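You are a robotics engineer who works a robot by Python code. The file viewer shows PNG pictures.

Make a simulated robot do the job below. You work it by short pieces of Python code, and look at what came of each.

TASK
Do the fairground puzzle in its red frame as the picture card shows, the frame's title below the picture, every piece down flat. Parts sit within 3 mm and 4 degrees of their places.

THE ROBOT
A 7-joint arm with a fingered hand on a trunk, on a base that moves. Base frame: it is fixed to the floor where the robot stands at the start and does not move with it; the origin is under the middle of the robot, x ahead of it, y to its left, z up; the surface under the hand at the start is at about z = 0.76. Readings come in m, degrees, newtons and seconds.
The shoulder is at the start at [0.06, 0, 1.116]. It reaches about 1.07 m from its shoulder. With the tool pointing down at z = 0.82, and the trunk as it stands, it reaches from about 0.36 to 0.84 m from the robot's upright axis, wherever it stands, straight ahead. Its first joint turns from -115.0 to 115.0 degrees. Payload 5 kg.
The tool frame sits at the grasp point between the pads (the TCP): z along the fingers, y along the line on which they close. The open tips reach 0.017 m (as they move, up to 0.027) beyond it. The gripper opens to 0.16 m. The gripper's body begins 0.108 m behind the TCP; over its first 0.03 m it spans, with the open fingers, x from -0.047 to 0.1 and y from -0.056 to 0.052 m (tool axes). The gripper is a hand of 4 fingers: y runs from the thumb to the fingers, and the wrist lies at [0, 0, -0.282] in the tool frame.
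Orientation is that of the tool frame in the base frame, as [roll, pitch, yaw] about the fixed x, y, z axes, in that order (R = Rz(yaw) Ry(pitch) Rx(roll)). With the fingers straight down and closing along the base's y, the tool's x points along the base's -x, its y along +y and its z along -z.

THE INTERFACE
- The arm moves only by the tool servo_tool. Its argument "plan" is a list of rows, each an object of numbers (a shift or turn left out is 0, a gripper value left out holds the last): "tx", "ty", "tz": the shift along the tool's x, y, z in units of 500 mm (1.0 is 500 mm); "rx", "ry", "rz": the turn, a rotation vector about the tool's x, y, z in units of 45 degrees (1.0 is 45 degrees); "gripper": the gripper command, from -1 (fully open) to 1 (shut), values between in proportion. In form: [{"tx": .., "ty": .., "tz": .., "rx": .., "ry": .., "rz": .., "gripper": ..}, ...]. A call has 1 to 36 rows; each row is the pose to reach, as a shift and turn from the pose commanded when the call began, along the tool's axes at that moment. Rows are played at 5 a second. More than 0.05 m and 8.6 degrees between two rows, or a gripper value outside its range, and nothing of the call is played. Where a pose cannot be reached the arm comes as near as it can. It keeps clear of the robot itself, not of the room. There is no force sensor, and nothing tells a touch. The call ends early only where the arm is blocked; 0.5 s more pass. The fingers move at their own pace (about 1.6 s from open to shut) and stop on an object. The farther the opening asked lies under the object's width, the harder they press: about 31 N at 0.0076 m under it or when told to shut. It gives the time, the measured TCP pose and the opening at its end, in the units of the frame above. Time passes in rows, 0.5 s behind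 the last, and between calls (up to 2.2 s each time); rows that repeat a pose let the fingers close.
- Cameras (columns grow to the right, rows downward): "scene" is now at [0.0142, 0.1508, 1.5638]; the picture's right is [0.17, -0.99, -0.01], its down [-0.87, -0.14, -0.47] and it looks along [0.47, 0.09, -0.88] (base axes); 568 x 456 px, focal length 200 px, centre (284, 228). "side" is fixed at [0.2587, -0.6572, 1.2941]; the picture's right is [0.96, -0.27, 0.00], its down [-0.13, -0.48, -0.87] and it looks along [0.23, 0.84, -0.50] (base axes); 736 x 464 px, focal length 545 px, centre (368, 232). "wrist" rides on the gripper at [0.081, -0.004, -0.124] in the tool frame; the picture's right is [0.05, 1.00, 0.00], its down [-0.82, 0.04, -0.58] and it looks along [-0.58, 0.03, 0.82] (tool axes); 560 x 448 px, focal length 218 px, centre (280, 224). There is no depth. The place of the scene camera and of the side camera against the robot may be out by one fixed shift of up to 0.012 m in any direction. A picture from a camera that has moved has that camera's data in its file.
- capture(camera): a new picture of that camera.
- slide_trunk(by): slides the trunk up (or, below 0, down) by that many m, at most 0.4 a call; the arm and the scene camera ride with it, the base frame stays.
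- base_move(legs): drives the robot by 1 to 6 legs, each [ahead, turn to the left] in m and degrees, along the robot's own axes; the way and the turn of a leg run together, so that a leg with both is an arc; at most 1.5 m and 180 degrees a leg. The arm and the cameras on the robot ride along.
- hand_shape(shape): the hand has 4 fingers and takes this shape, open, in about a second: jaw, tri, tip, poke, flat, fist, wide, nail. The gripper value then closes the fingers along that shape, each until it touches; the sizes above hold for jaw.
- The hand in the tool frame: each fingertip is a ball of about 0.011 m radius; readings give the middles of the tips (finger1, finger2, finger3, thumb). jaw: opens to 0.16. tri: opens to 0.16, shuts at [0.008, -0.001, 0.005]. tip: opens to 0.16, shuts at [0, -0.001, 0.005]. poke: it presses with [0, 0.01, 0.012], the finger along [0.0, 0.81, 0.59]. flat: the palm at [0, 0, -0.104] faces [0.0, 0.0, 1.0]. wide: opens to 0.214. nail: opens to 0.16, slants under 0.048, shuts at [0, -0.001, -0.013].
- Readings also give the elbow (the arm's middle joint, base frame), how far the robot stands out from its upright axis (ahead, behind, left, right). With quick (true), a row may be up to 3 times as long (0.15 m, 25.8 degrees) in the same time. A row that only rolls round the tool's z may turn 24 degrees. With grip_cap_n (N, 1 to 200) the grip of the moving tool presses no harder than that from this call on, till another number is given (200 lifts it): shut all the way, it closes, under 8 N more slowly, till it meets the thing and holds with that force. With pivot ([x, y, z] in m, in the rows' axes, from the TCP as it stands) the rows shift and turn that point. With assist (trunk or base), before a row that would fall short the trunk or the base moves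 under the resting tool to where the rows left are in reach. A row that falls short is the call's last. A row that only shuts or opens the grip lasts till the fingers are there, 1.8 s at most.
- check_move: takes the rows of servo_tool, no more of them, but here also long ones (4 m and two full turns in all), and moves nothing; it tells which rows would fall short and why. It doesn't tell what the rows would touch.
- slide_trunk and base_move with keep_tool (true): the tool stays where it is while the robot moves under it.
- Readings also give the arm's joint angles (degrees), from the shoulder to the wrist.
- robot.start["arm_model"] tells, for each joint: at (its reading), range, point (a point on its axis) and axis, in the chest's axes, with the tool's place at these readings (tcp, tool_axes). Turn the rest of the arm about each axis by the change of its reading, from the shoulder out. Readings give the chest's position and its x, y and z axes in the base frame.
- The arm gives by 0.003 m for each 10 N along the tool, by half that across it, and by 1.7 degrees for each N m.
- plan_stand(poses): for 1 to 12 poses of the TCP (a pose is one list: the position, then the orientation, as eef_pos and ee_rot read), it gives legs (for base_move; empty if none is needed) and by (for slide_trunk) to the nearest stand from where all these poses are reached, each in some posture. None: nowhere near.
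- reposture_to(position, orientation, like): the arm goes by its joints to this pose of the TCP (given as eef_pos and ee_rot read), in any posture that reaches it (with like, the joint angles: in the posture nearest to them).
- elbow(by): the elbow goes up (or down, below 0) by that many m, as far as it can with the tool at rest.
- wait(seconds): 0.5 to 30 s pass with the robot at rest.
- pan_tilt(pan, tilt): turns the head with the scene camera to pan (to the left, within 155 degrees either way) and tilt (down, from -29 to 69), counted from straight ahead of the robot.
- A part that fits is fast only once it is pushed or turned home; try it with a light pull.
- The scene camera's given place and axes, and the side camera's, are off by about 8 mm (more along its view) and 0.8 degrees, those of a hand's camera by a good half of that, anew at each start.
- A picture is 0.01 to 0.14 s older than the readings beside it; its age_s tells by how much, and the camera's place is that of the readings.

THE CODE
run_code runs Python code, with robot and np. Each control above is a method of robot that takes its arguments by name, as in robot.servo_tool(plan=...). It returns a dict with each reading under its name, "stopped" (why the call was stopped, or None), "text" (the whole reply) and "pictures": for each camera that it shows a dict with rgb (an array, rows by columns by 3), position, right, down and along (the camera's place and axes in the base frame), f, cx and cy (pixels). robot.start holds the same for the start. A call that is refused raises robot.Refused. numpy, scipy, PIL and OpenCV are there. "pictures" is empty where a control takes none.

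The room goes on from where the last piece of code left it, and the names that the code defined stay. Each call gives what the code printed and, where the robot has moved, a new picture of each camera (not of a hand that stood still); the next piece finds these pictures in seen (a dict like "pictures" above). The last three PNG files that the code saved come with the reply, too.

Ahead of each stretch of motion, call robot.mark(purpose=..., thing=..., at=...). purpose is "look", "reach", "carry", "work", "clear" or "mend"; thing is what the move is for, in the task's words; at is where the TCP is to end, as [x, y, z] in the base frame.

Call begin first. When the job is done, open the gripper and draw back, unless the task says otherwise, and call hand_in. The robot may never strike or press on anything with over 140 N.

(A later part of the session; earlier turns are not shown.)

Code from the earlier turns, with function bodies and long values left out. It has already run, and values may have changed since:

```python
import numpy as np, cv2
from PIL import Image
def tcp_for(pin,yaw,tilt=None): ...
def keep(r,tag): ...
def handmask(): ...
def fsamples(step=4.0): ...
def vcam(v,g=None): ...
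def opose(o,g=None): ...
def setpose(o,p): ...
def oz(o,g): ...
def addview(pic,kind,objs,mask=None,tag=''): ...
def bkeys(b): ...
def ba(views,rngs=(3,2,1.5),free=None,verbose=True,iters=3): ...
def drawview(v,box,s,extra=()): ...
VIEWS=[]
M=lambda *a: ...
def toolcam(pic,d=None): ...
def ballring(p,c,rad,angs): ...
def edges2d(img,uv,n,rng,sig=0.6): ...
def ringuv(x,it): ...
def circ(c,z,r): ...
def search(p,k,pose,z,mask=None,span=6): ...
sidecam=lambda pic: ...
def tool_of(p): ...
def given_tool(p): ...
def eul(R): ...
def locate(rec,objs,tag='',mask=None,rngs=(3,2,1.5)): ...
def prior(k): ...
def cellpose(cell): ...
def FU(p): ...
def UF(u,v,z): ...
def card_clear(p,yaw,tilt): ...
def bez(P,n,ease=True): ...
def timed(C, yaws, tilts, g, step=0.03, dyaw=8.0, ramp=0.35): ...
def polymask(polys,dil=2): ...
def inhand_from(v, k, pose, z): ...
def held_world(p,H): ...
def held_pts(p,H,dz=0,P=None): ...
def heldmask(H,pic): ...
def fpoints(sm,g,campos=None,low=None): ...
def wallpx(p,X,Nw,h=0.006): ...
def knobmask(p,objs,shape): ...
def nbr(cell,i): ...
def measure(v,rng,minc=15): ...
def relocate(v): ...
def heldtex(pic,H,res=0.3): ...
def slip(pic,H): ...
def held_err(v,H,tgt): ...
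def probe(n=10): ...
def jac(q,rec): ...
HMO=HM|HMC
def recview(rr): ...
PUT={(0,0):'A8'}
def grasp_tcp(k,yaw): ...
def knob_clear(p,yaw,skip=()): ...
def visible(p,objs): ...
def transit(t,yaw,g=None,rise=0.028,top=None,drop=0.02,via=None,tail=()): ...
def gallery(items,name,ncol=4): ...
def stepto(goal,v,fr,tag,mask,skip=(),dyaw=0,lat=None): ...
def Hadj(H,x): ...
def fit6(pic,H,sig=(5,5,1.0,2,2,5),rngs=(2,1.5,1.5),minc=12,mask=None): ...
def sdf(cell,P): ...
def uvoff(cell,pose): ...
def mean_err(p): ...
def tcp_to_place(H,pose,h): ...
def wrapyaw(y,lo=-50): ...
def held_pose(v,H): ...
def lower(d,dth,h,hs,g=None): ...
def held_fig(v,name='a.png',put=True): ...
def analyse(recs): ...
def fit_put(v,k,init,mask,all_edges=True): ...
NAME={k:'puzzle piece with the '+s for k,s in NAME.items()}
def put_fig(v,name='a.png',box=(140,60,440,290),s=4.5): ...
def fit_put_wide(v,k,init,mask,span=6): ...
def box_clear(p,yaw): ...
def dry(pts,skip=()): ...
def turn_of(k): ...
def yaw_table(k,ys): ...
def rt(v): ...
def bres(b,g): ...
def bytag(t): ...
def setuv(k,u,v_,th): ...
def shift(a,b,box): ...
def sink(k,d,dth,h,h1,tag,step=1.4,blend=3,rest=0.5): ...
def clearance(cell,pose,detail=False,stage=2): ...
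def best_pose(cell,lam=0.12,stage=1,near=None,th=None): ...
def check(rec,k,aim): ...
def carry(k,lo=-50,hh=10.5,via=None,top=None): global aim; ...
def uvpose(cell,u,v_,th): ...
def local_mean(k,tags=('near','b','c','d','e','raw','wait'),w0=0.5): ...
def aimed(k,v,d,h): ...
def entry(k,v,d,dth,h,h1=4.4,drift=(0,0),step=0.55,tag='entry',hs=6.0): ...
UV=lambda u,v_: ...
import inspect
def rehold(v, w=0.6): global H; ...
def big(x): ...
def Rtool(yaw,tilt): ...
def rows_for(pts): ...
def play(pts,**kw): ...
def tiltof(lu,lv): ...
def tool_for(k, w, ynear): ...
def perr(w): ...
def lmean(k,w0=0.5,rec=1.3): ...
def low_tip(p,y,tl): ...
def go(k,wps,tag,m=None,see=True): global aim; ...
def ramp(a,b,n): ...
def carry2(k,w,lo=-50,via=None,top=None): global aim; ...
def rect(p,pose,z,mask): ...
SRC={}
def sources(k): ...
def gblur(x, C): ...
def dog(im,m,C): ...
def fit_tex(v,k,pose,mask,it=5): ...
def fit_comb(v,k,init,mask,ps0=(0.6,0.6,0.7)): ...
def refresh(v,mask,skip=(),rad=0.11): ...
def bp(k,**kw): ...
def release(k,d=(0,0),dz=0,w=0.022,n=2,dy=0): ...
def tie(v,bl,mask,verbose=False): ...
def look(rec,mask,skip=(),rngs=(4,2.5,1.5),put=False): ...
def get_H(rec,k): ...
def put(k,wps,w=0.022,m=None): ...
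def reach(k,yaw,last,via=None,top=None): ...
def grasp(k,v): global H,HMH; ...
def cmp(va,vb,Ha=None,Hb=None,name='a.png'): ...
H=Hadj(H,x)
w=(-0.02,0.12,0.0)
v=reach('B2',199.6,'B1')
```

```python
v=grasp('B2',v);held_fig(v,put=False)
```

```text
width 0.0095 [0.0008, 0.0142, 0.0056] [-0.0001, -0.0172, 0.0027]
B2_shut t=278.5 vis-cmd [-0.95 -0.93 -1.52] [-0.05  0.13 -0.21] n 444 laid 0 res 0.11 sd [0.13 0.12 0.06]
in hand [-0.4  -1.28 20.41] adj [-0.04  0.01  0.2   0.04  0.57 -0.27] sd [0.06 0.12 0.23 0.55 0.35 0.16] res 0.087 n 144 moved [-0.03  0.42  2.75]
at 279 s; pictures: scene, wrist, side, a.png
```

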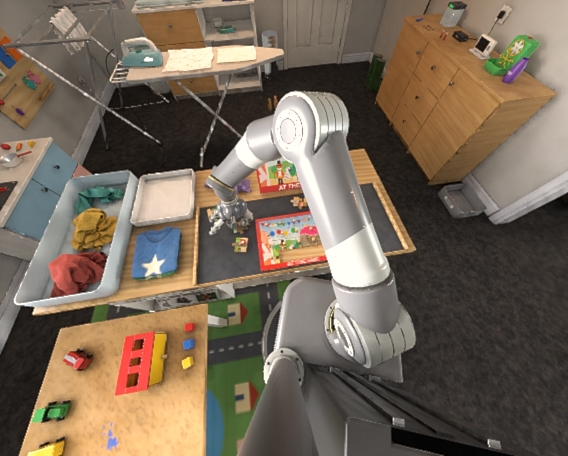

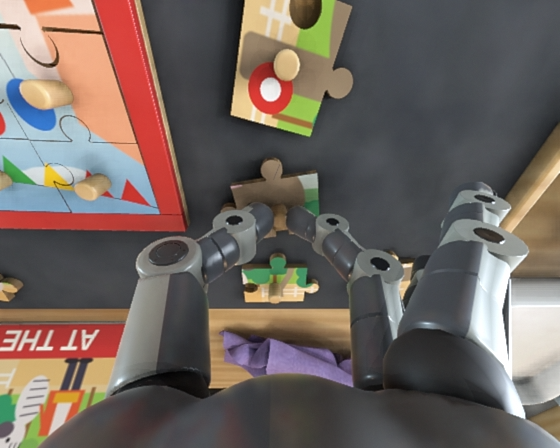

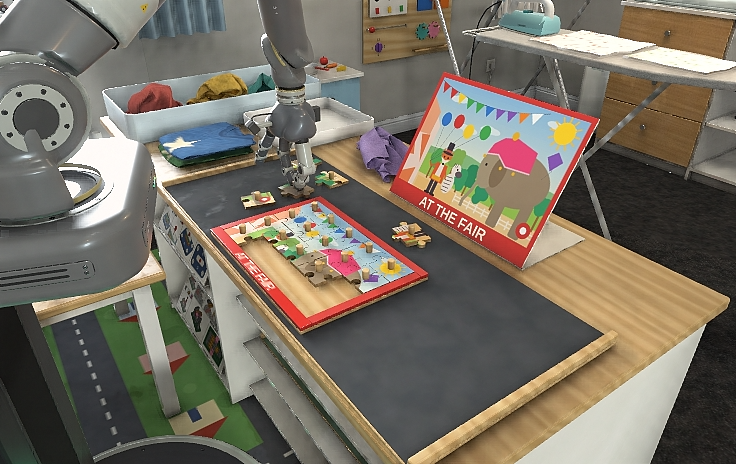

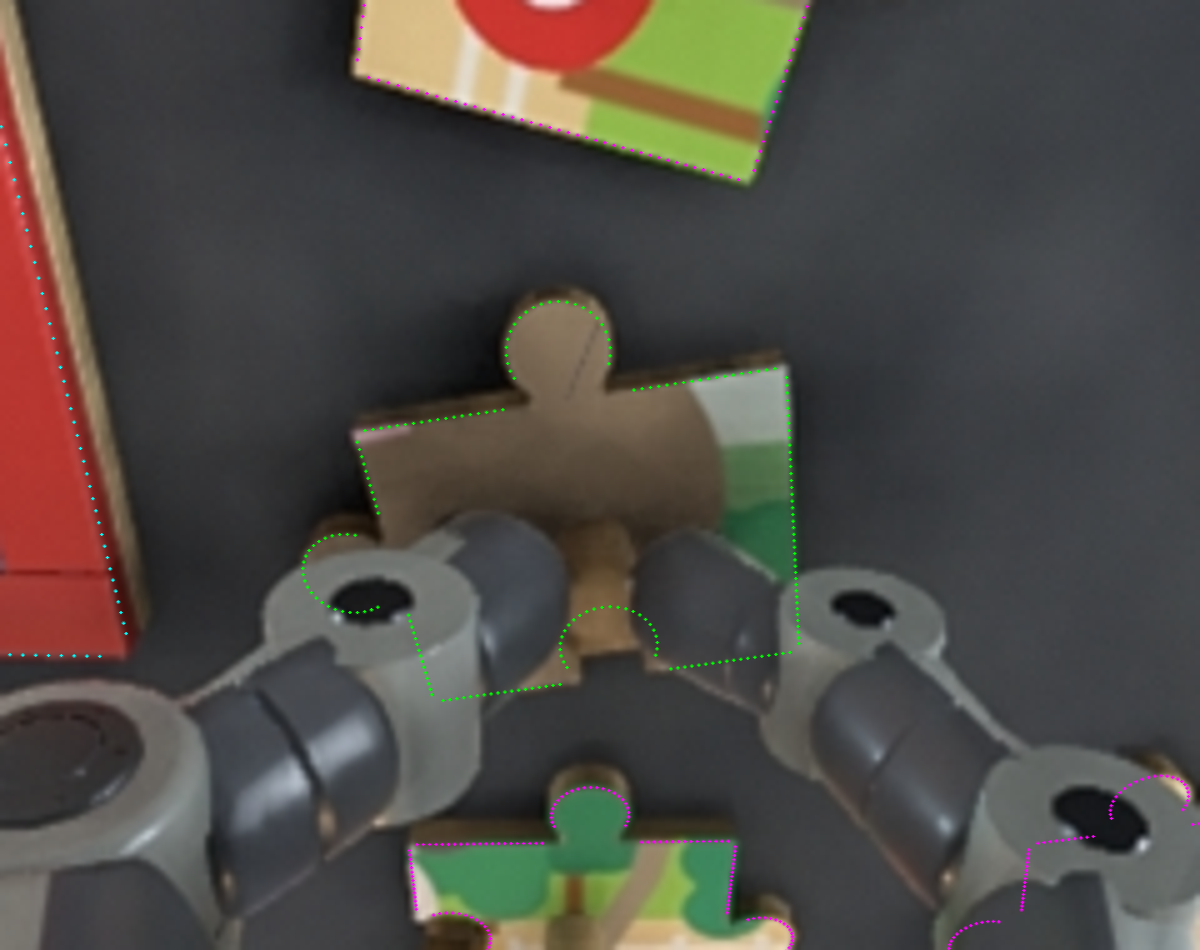

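```python
v=carry2('B2',(0.19,-0.08,0.1,10.3));held_fig(v)
```

```text
yaw 8.8 clear at seat (np.float64(0.016667954854584062), 'A7')
32 rows; every row is in reach ; card 0.124 rails 0.055 knobs 0.0231 A7
B2_near t=286.0 vis-cmd [ 0.31 -1.12 -1.14] [0.2  0.05 0.18] n 86 laid 12 res 0.09 sd [0.11 0.16 0.11]
slip [-0.09  0.2   0.15] edge fit [ 0.05 -0.07 -0.21 -0.26  0.33  0.27] res 0.09
to go (u,v) [-0.53  0.13] turn -0.19 piece top over seat 9.79 lean u,v [-0.79 -0.08]
at [ 0.72 -0.21  0.29] gaps1 {'rim': 0.08, 'D8': 1.91, 'A7': 0.34, 'B1': 0.02} gaps2 
this err [ 0.29 -1.05 -1.14  0.18] [-23.4, 26.9, -14.6, 137.0, 8.6, 20.3, 73.2]
   D7 (0, 4) [0.05 0.37 0.6 ] tex [0.05 0.37 0.6 ] was [0.1  0.48 0.56] sd [0.08 0.08 0.12] 0 
   D8 (1, 3) [0.04 0.26 0.27] tex [0.04 0.26 0.26] was [0.11 0.12 0.46] sd [0.07 0.08 0.12] 0 
   A7 (2, 3) [ 0.25  0.23 -0.6 ] tex [ 0.24  0.23 -0.61] was [ 0.26  0.2  -0.58] sd [0.09 0.11 0.23] 4 
   B1 (1, 4) [-0.18  0.06 -0.06] tex [-0.18  0.06 -0.06] was [-0.24  0.    0.01] sd [0.08 0.08 0.15] 0
at 286 s; pictures: scene, wrist, side, a.png
```

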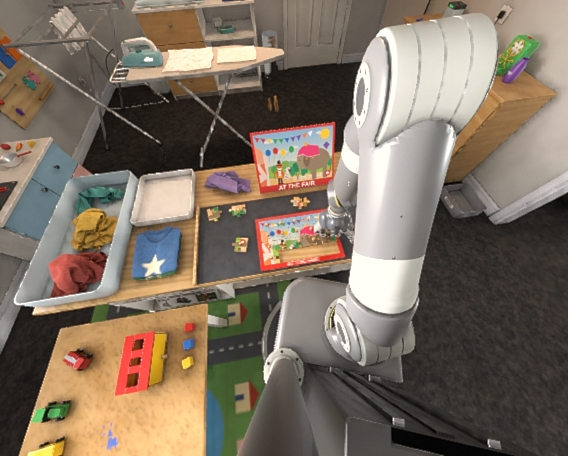

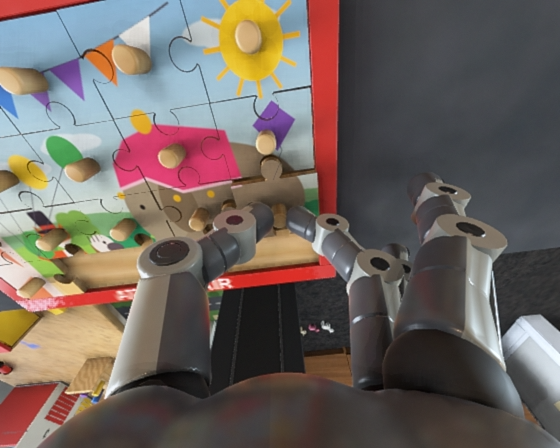

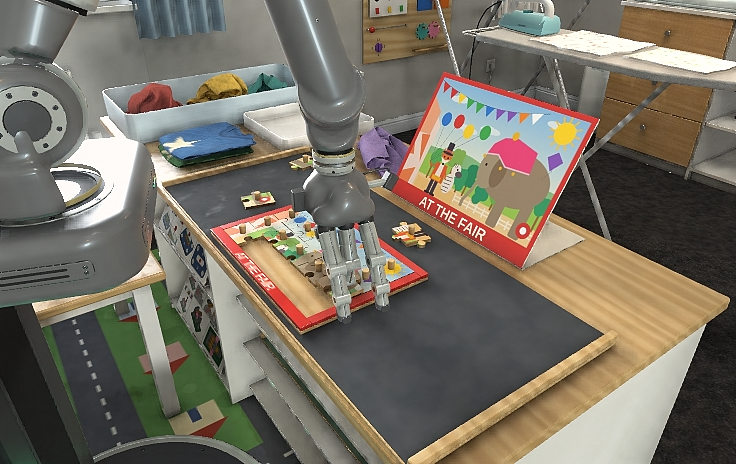

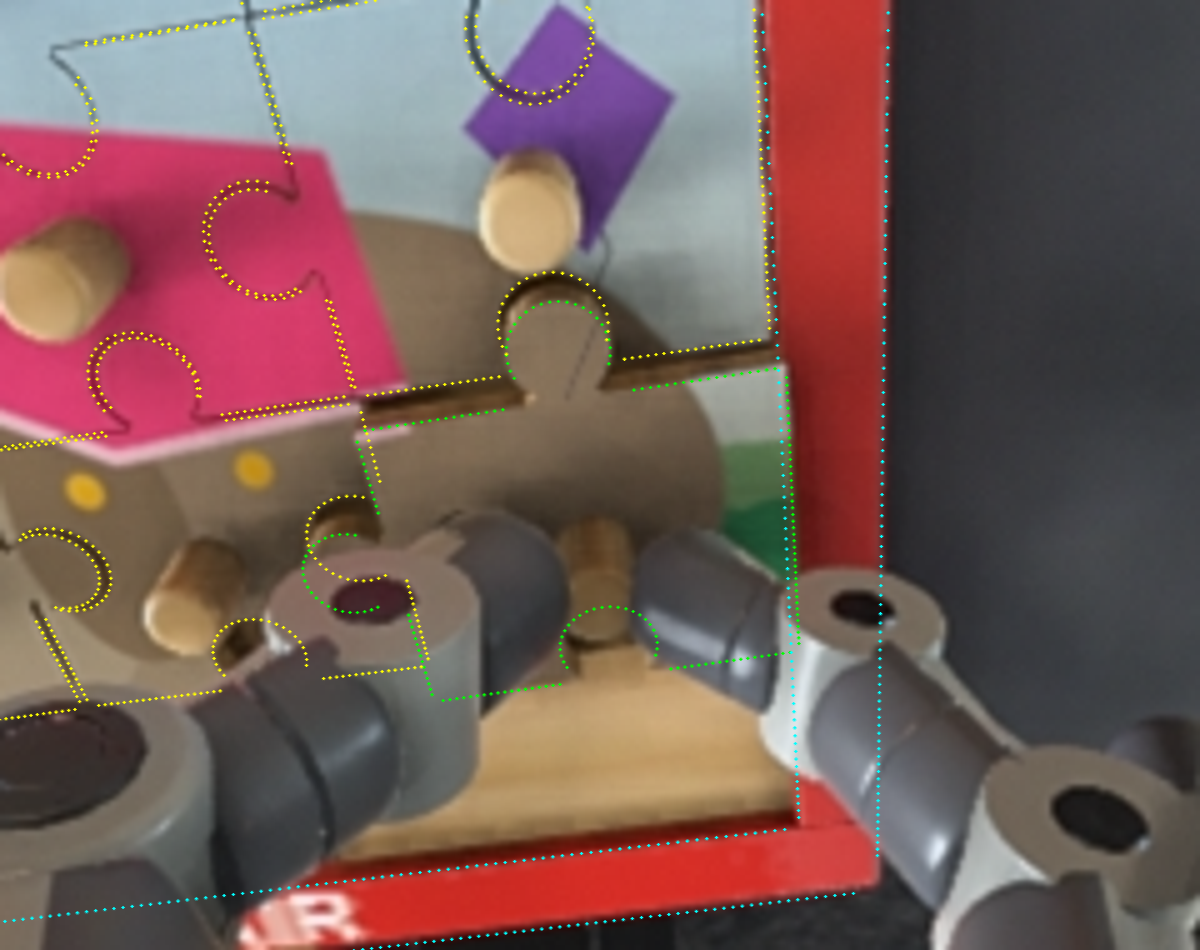

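```python
rehold(v,1.0);w=bp('B2',lam=0.03);w[0]+=0.07
v=go('B2',[(*w,9.0),(*w,8.2),(*w,7.6)],'b')
```

```text
aim stage 1 [ 0.18 -0.04  0.09] {'rim': 0.7, 'D8': 1.54, 'A7': 0.46, 'B1': 0.49}
mean err [ 0.27 -0.89 -0.99  0.12]
B2_b t=286.9 vis-cmd [ 0.08 -1.1  -1.24] [0.28 0.03 0.02] n 87 laid 12 res 0.12 sd [0.11 0.15 0.11]
slip [0.   0.13 0.94] edge fit [-0.03 -0.09 -0.17 -0.04  2.16  0.26] res 0.11
to go (u,v) [-0.03  0.23] turn 0.11 piece top over seat 7.35 lean u,v [-0.86 -0.04]
at [ 0.28 -0.27 -0.02] gaps1 {'rim': 0.64, 'D8': 1.75, 'A7': 0.61, 'B1': 0.26} gaps2 
this err [ 0.07 -1.   -1.24  0.02] width 0.0084
   D7 (0, 4) [0.06 0.32 0.57] tex [0.06 0.32 0.57] was [0.05 0.37 0.6 ] sd [0.08 0.08 0.12] 0 
   D8 (1, 3) [0.05 0.26 0.25] tex [0.05 0.26 0.25] was [0.04 0.26 0.27] sd [0.07 0.08 0.12] 0 
   A7 (2, 3) [ 0.24  0.24 -0.62] tex [ 0.24  0.24 -0.63] was [ 0.25  0.23 -0.6 ] sd [0.09 0.11 0.23] 0 
   B1 (1, 4) [-0.19  0.05 -0.09] tex [-0.19  0.05 -0.09] was [-0.18  0.06 -0.06] sd [0.08 0.08 0.15] 0
at 287 s; pictures: scene, wrist, side
```

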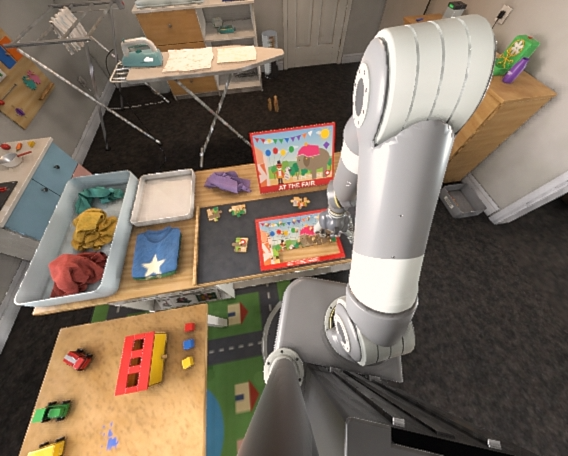

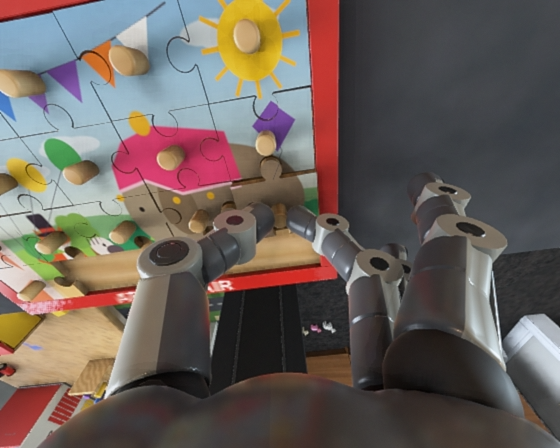

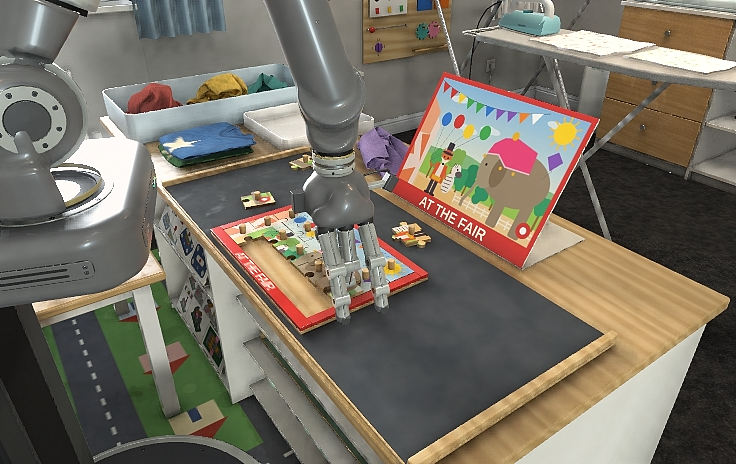

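```python
x=v['x6'].copy();H2=Hadj(H,x);cmp(VIEWS[-2],VIEWS[-1],H,H2)
print(VIEWS[-2]['rec']['fingertips'],VIEWS[-1]['rec']['fingertips'])
held_err(v,H2,cellpose((2,4)));print(uvoff((2,4),held_pose(v,H2)))
```

```text
[[0.0303, 0.0957, 0.0049], [0.0008, 0.0142, 0.0056], [-0.03, 0.0957, 0.0046], [-0.0004, -0.0171, 0.004]] [[0.0303, 0.0957, 0.0049], [0.0008, 0.0142, 0.0056], [-0.0297, 0.0954, 0.0049], [0.0003, -0.0163, 0.0038]]
to go (u,v) [-0.25  0.36] turn -0.24 piece top over seat 7.18 lean u,v [-3.02 -0.07]
[ 0.25 -0.36  0.24]
at 287 s; pictures: a.png
```

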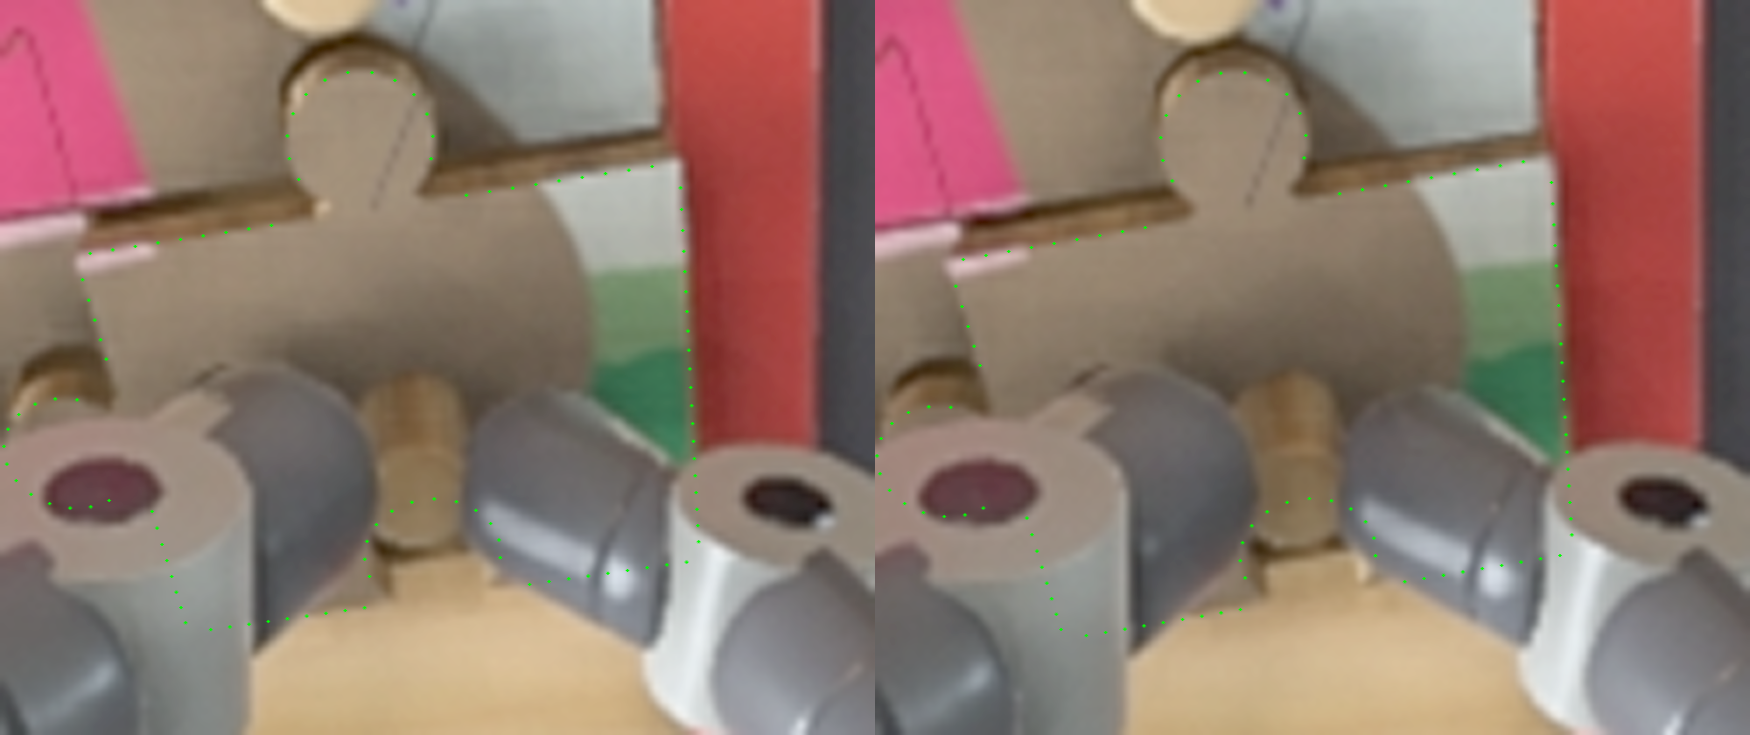

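```python
H=H2;H['pic']=v['pic']
w=(0.2,-0.05,0.05)
v=go('B2',ramp((*w,7.2),(*w,5.0),4)+[(0.45,-0.1,0.05,4.5),(0.5,-0.1,0.05,4.0),(0.5,-0.1,0.05,3.6,0.5,0),(0.45,-0.1,0.05,3.3,1.2,0)],'entry');held_fig(v)
```

```text
mean err [ 0.17 -0.95 -1.12  0.07]
B2_entry t=288.8 vis-cmd [ 0.06 -1.23 -0.79] [0.3  0.21 0.34] n 81 laid 11 res 0.13 sd [0.12 0.16 0.11]
slip [ 0.01 -0.04  0.26] edge fit [-0.06 -0.02  0.07 -0.39 -0.04  0.17] res 0.10
to go (u,v) [-0.1   0.23] turn -0.26 piece top over seat 3.63 lean u,v [-1.9  -0.23]
at [ 0.55 -0.33  0.31] gaps1 {'rim': 0.24, 'D8': 2.02, 'A7': 0.26, 'B1': 0.15} gaps2 
this err [-0.01 -1.12 -0.79  0.34] width 0.0084
   D7 (0, 4) [0.06 0.34 0.6 ] tex [0.06 0.34 0.6 ] was [0.06 0.32 0.57] sd [0.08 0.08 0.12] 0 
   D8 (1, 3) [0.05 0.26 0.26] tex [0.05 0.26 0.26] was [0.05 0.26 0.25] sd [0.07 0.08 0.12] 0 
   A7 (2, 3) [ 0.19  0.2  -0.76] tex [ 0.18  0.2  -0.78] was [ 0.24  0.24 -0.62] sd [0.09 0.11 0.23] 0 
   B1 (1, 4) [-0.16  0.06 -0.09] tex [-0.16  0.06 -0.09] was [-0.19  0.05 -0.09] sd [0.08 0.08 0.15] 0
at 289 s; pictures: scene, wrist, side, a.png
```

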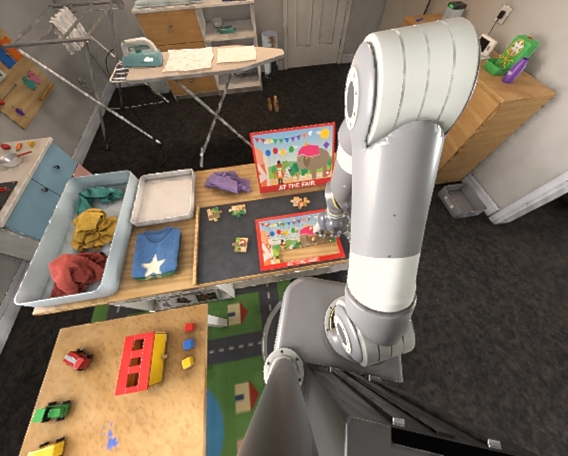

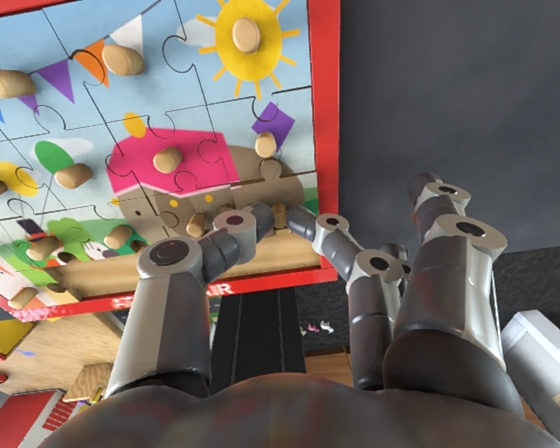

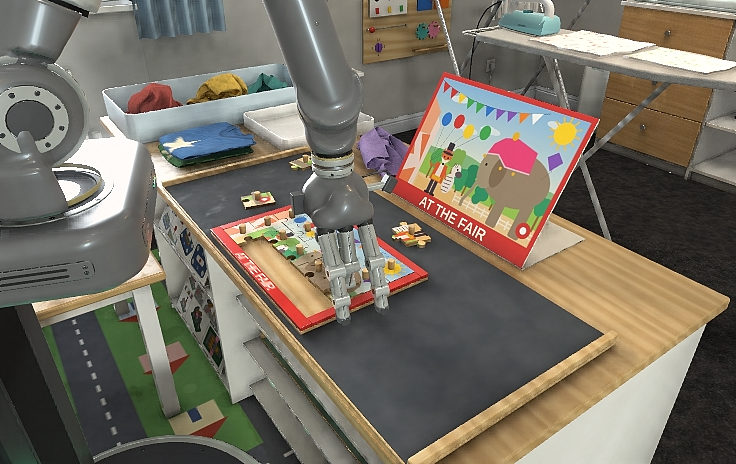

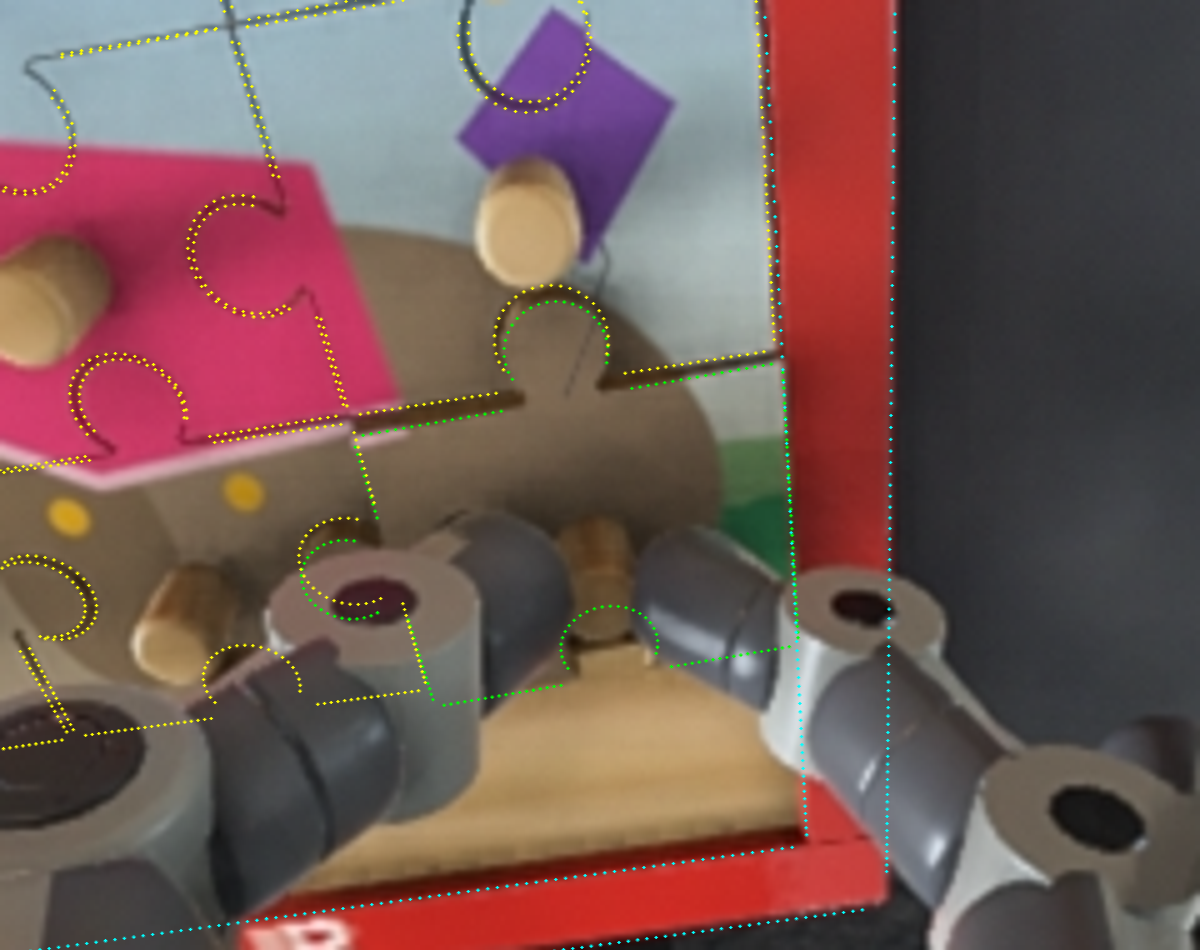

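```python
v=put('B2',[(0.1,0.0,0,2.7,1.2,0),(-0.15,0.1,-0.1,2.1,1.2,0)]);put_fig(v)
bp('C2',lam=0.03);yaw_table('C2',[0,10,19.6,45,70,90,100,109.6]);yaw_table('A1',[-70,-60,-45,-20,0,19.6,45,109.6])
```

```text
B2_open t=290.6 vis-cmd [ 0.26 -1.64 -0.4 ] [-0.14  0.06  0.07] n 79 laid 11 res 0.04 sd [0.11 0.15 0.11]
laid B2 [ 1.55  0.15 -0.21] sd [0.51 0.48 0.86] 0 held said [ 0.52  0.03 -0.23] h 2.7
   D7 (0, 4) [0.08 0.37 0.6 ] tex [0.08 0.37 0.6 ] was [0.06 0.34 0.6 ] sd [0.08 0.08 0.12] 0 
   D8 (1, 3) [0.05 0.26 0.28] tex [0.05 0.26 0.28] was [0.05 0.26 0.26] sd [0.07 0.08 0.12] 0 
   A7 (2, 3) [ 0.2   0.17 -0.77] tex [ 0.2   0.17 -0.77] was [ 0.19  0.2  -0.76] sd [0.09 0.11 0.24] 0 
   B1 (1, 4) [-0.02  0.02  0.07] tex [-0.02  0.02  0.08] was [-0.16  0.06 -0.09] sd [0.08 0.07 0.13] 0 
aim stage 2 [ 0.16  0.01 -1.28] {'rim': 0.2, 'A7': 1.72, 'B2': 0.23}
aim stage 1 [-0.27 -0.01 -0.56] {'rim': 0.75, 'A7': 1.0, 'B2': 0.78}
C2 pick 0: knobs 11 rails 67 card 223 []
C2 pick 10: knobs -2 rails 84 card 226 ['place -68: knobs 9 card 287']
C2 pick 20: knobs -1 rails 101 card 228 ['place -58: knobs 10 card 288']
C2 pick 45: knobs -2 rails 113 card 182 ['place -33: knobs 16 card 299']
C2 pick 70: knobs 11 rails 97 card 160 ['place -8: knobs 24 card 289']
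C2 pick 90: knobs 44 rails 89 card 163 ['place 12: knobs 31 card 282']
C2 pick 100: knobs 46 rails 87 card 159 ['place 22: knobs 32 card 282']
C2 pick 110: knobs 55 rails 86 card 162 ['place 32: knobs 30 card 284']
A1 pick -70: knobs 94 rails 16 card 178 ['place 9: knobs 30 card 282']
A1 pick -60: knobs 82 rails 17 card 170 ['place 19: knobs 26 card 282']
A1 pick -45: knobs 77 rails 22 card 164 ['place 34: knobs 9 card 285']
A1 pick -20: knobs 31 rails 29 card 172 ['place 59: knobs 2 card 247']
A1 pick 0: knobs 1 rails 25 card 142 ['place 79: knobs 7 card 228']
A1 pick 20: knobs 18 rails 23 card 121 ['place 99: knobs -2 card 223']
A1 pick 45: knobs 7 rails 1 card 122 ['place 124: knobs -4 card 223']
A1 pick 110: knobs 99 rails -16 card 189 ['place 189: knobs 11 card 295']
at 291 s; pictures: scene, wrist, side, a.png
```

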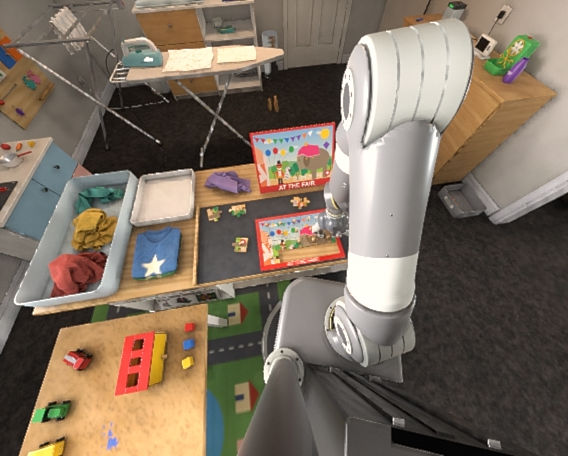

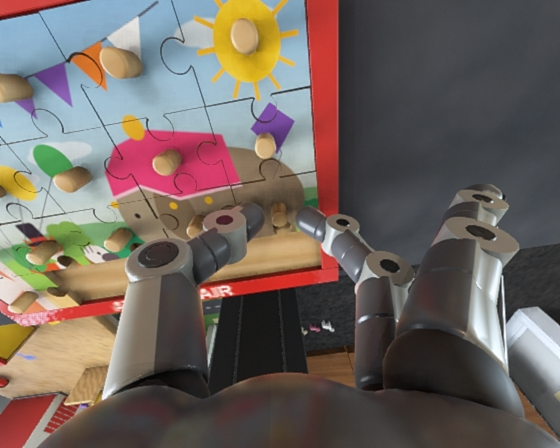

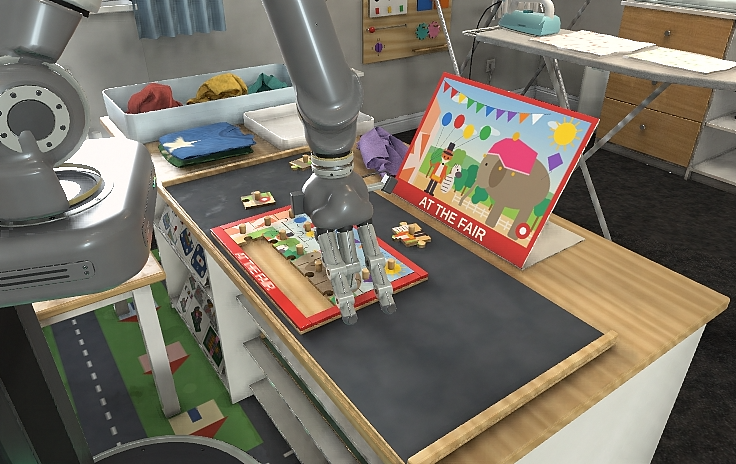

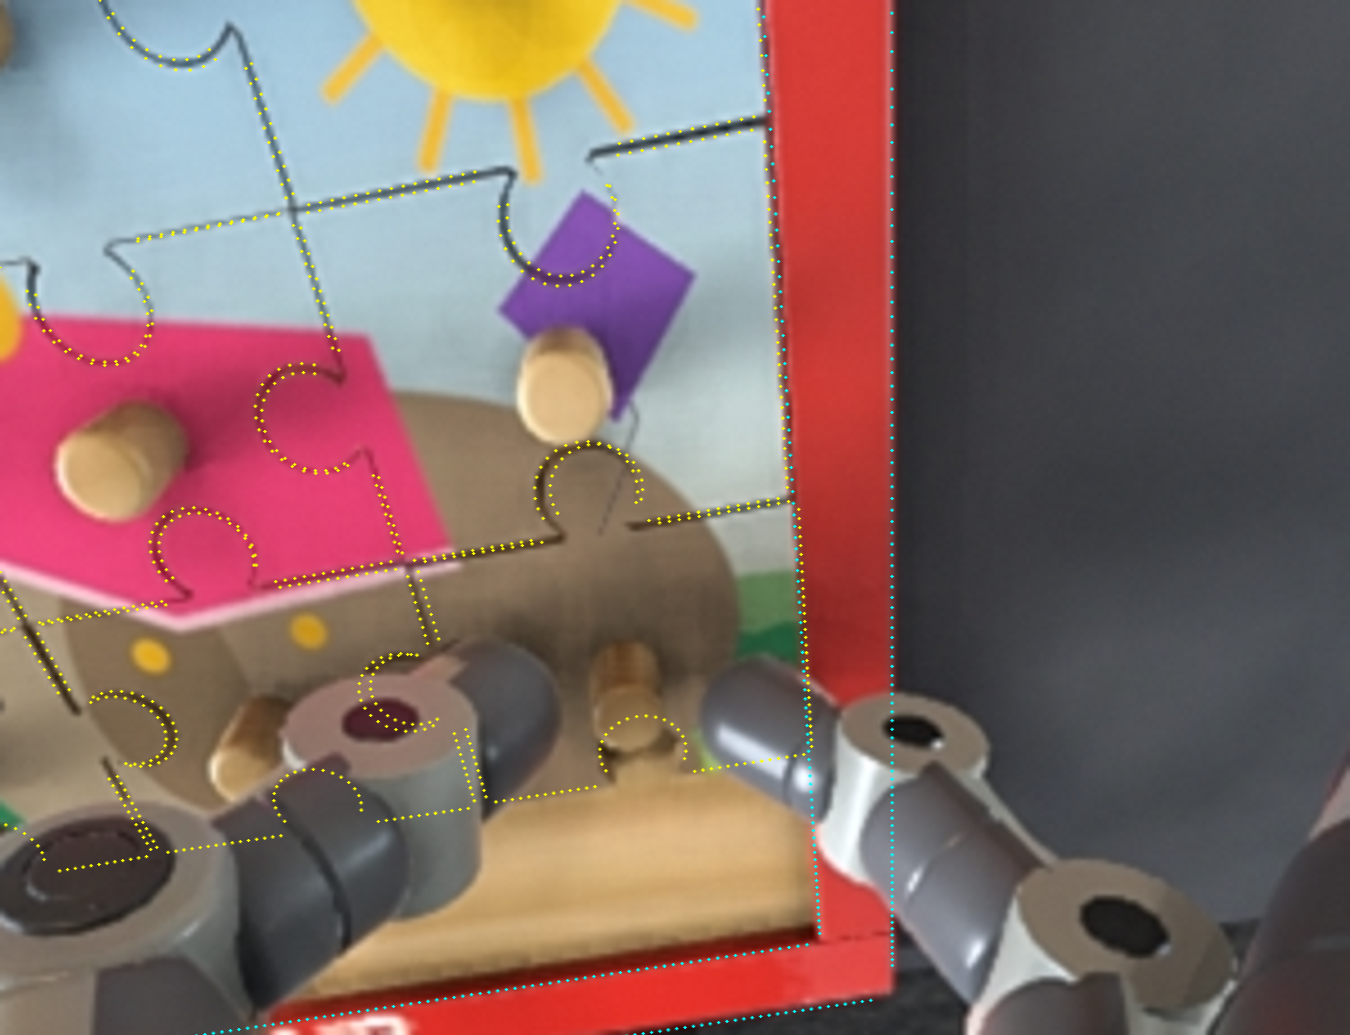

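```python
print([(s['id'],int(s['score']),s['ok'].sum()) for s in sources('B2')])
for u in(0.3,0.8):
    ps,sd,n=fit_put(v,'B2',uvpose((2,4),u,0,-0.2),HMO);print(uvoff((2,4),ps),sd.round(2),n)
for k in('C2','A1','A2','A5'): print(k,[(s['id'],int(s['score']),s['ok'].sum()) for s in sources(k)]);SRC.pop(k)
im=v['pic']['rgb'];Image.fromarray(cv2.resize(im[150:250,215:335],None,fx=9,fy=9,interpolation=cv2.INTER_CUBIC)).save('a.png')
```

```text
[(44, 81403, np.int64(7407)), (43, 77808, np.int64(7500)), (40, 76329, np.int64(8114)), (39, 76278, np.int64(8135))]
[0.64 0.85 0.06] [0.07 0.12 0.18] 104
[0.64 0.85 0.06] [0.07 0.12 0.18] 105
C2 [(21, 106032, np.int64(14368)), (121, 105825, np.int64(14602)), (20, 105048, np.int64(14275)), (22, 93843, np.int64(14621))]
A1 [(114, 9463, np.int64(10502)), (115, 8590, np.int64(8072)), (11, 6492, np.int64(10850)), (52, 3568, np.int64(5736))]
A2 [(12, 30629, np.int64(13740)), (16, 30315, np.int64(11931)), (11, 18388, np.int64(14340)), (45, 13114, np.int64(10001))]
A5 [(94, 96554, np.int64(10644)), (93, 95401, np.int64(10641)), (92, 88873, np.int64(11107)), (91, 86944, np.int64(11908))]
at 291 s; pictures: a.png
```

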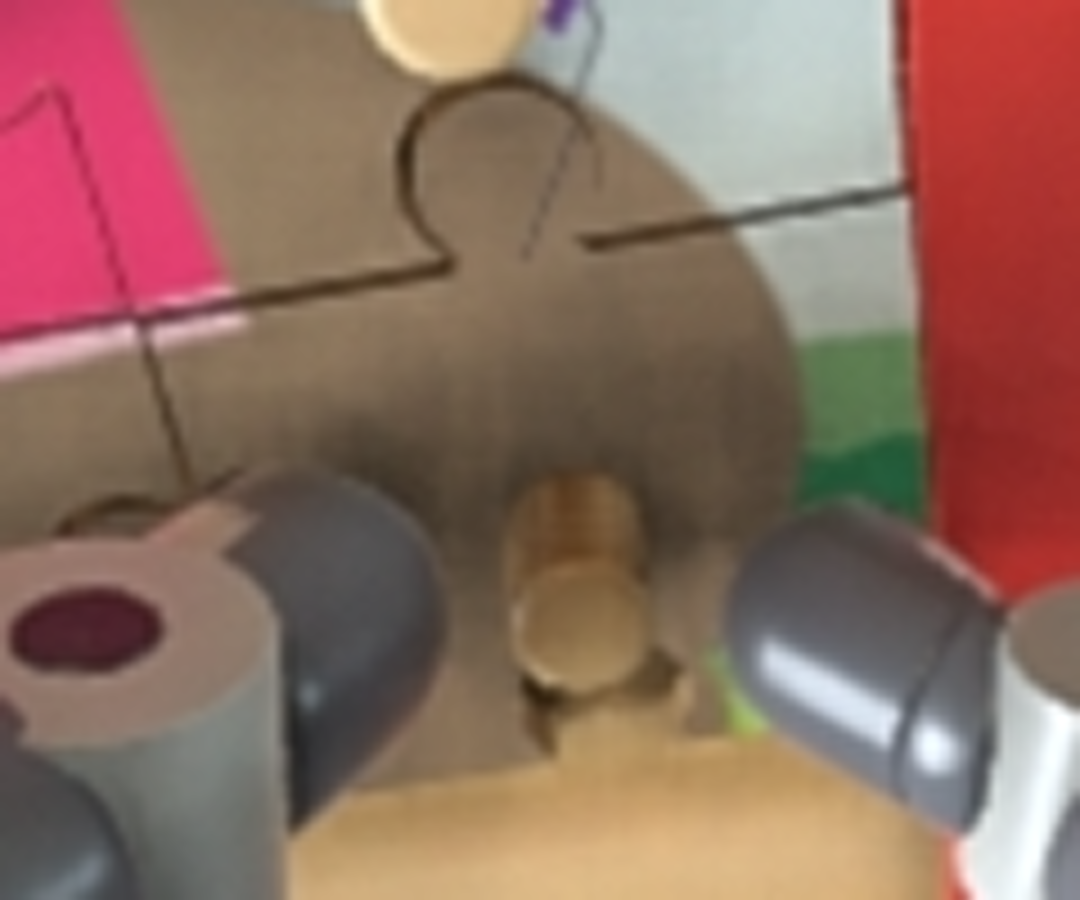

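```python
src=inspect.getsource(sources).replace("out.sort(key=lambda s:-s['score']);SRC[k]=out[:4];return SRC[k]",
"""cov=np.zeros(gx_.shape);ch=[]
    while out and len(ch)<5:
        q=lambda s:min(s['sv'][1],1.4)**2*min(s['sv'][0],1.6)
        j=max(range(len(out)),key=lambda i:(out[i]['ok']*q(out[i])/(1+cov)**2).sum());s=out.pop(j);ch.append(s);cov+=s['ok']*q(s)/1.2
    SRC[k]=ch;return ch""")
exec(src);SRC.clear()
for k in PUT.values(): print(k,[(s['id'],int(s['ok'].sum())) for s in sources(k)])
setuv('B2',0.65,0.1,-0.2);refresh(v,HMO,rad=0.2)
```

```text
A8 [(6, 8186), (7, 5010)]
D2 [(17, 8245), (18, 7003), (19, 6420), (20, 4914), (12, 10379)]
D1 []
A4 [(11, 6131), (10, 7853), (45, 5712), (28, 11310), (25, 11282)]
A3 [(12, 15396), (16, 15235), (11, 15474), (43, 10644), (46, 13123)]
C7 [(58, 8191)]
A6 [(58, 7921), (65, 5967), (9, 10524), (6, 9042), (7, 6319)]
C8 [(1, 8861), (72, 8561), (59, 11330), (58, 11473)]
D7 [(73, 15962), (72, 16313), (59, 13604), (58, 15204), (78, 9922)]
B8 [(6, 13469), (5, 12546), (7, 13444), (8, 13385), (2, 12622)]
C1 [(19, 14124), (17, 14799), (32, 10763), (22, 13829), (18, 14398)]
B7 [(9, 13174), (82, 14641), (83, 10075), (81, 14567), (7, 10189)]
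D8 [(72, 12336), (73, 11972), (84, 8880), (83, 10559), (102, 7185)]
A7 [(95, 12153), (96, 11609), (83, 6028), (2, 10805), (7, 10620)]
B1 [(89, 12936), (90, 12088), (114, 8098), (16, 13076), (12, 13052)]
B2 [(53, 14746), (90, 14124), (52, 14912), (89, 14773), (36, 8246)]
   A4 (1, 1) [-0.22 -0.23 -0.65] tex [-0.1   0.15 -2.12] was [-0.33 -0.18 -0.23] sd [0.2  0.17 0.6 ] 0 (kept old)
   A6 (2, 1) [-0.17 -0.71  0.26] tex [-0.22 -0.75  0.17] was [ 0.46 -0.88  1.03] sd [0.07 0.07 0.13] 82 
   C8 (2, 2) [-0.73  0.18  0.41] tex [-0.73  0.19  0.4 ] was [-0.82  0.09  0.44] sd [0.08 0.09 0.15] 11 
   D7 (0, 4) [0.09 0.37 0.59] tex [0.09 0.37 0.59] was [0.08 0.37 0.6 ] sd [0.08 0.08 0.13] 0 
   B8 (0, 3) [0.02 0.01 0.21] tex [0.01 0.02 0.23] was [ 0.23 -0.14 -0.29] sd [0.08 0.09 0.13] 0 
   C1 (0, 2) [-0.23 -0.19 -0.67] tex [-0.23 -0.18 -0.69] was [-0.29 -0.21 -0.41] sd [0.09 0.07 0.18] 0 
   B7 (1, 2) [-0.43 -0.22  0.07] tex [-0.43 -0.22  0.06] was [-0.46 -0.22  0.18] sd [0.08 0.07 0.14] 0 
   D8 (1, 3) [0.05 0.26 0.28] tex [0.05 0.26 0.28] was [0.05 0.26 0.28] sd [0.07 0.08 0.12] 0 
   A7 (2, 3) [ 0.25  0.21 -0.62] tex [ 0.25  0.21 -0.61] was [ 0.2   0.17 -0.77] sd [0.08 0.09 0.17] 0 
   B1 (1, 4) [-0.01  0.02  0.07] tex [-0.01  0.02  0.07] was [-0.02  0.02  0.07] sd [0.08 0.08 0.14] 0 
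   B2 (2, 4) [ 0.48 -0.32 -0.4 ] tex [ 0.48 -0.33 -0.42] was [ 0.65  0.1  -0.2 ] sd [0.13 0.16 0.32] 0
at 291 s; pictures: none, as the robot has not moved
```

```python
print(NAME['C2']);bp('C2',lam=0.03);v=reach('C2',92,'B2')
```

```text
puzzle piece with the red ball
aim stage 2 [ 0.06 -0.27 -0.27] {'rim': 0.65, 'A7': 1.31, 'B2': 0.68}
aim stage 1 [-0.15 -0.27 -0.24] {'rim': 0.67, 'A7': 1.15, 'B2': 0.67}
18 rows; every row is in reach ; card 0.169 rails 0.053 knobs 0.0216 A7
C2_hover t=294.6 vis-cmd [-0.22 -0.79  0.92] [-0.11  0.03 -0.08] n 325 laid 5 res 0.10 sd [0.15 0.15 0.11]
piece found [ 0.   -0.08 -0.02] (np.float64(0.14789619024447517), 83)
at 295 s; pictures: scene, wrist, side
```

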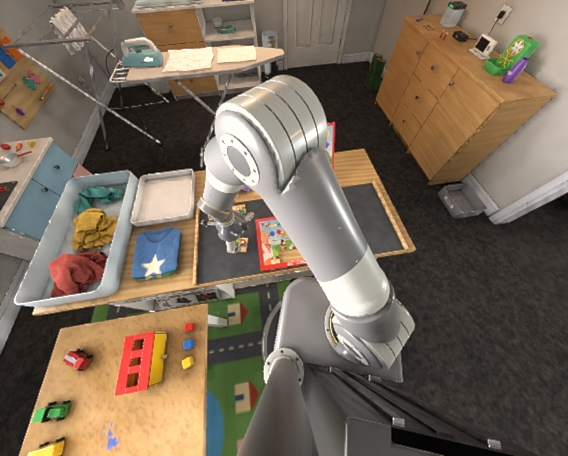

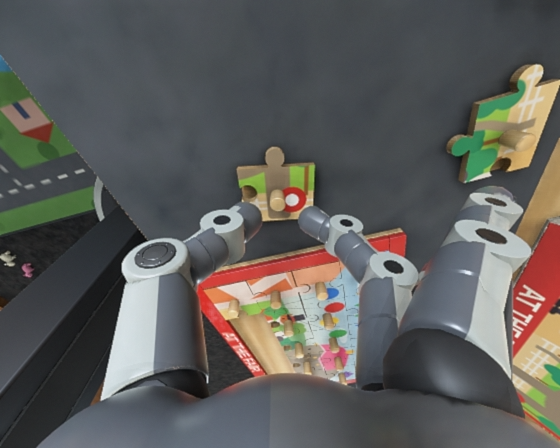

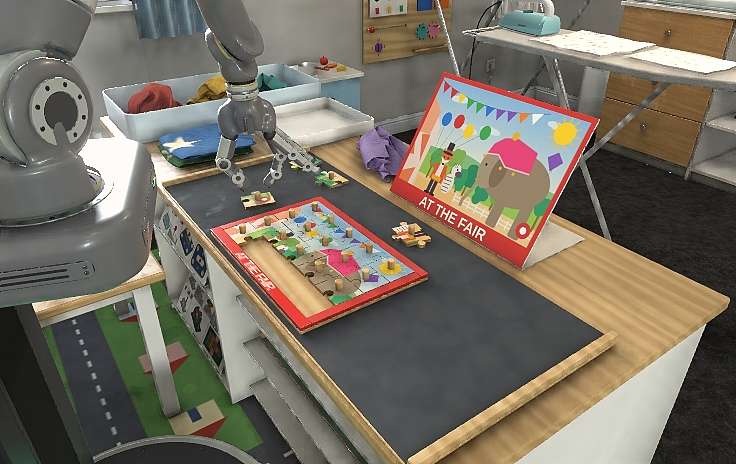

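```python
v=grasp('C2',v);held_fig(v,put=False)
```

```text
width 0.0079 [0.0003, 0.0127, 0.0058] [0.0, -0.0183, 0.0036]
C2_shut t=297.2 vis-cmd [ 0.09 -0.95  0.27] [-0.08  0.   -0.07] n 155 laid 4 res 0.09 sd [0.26 0.21 0.12]
in hand [-0.08 -2.18 22.13] adj [-0.09 -0.11 -0.11 -0.19  0.42 -0.32] sd [0.06 0.1  0.17 0.25 0.33 0.14] res 0.069 n 145 moved [ 0.23 -0.17  3.37]
at 297 s; pictures: scene, wrist, side, a.png
```

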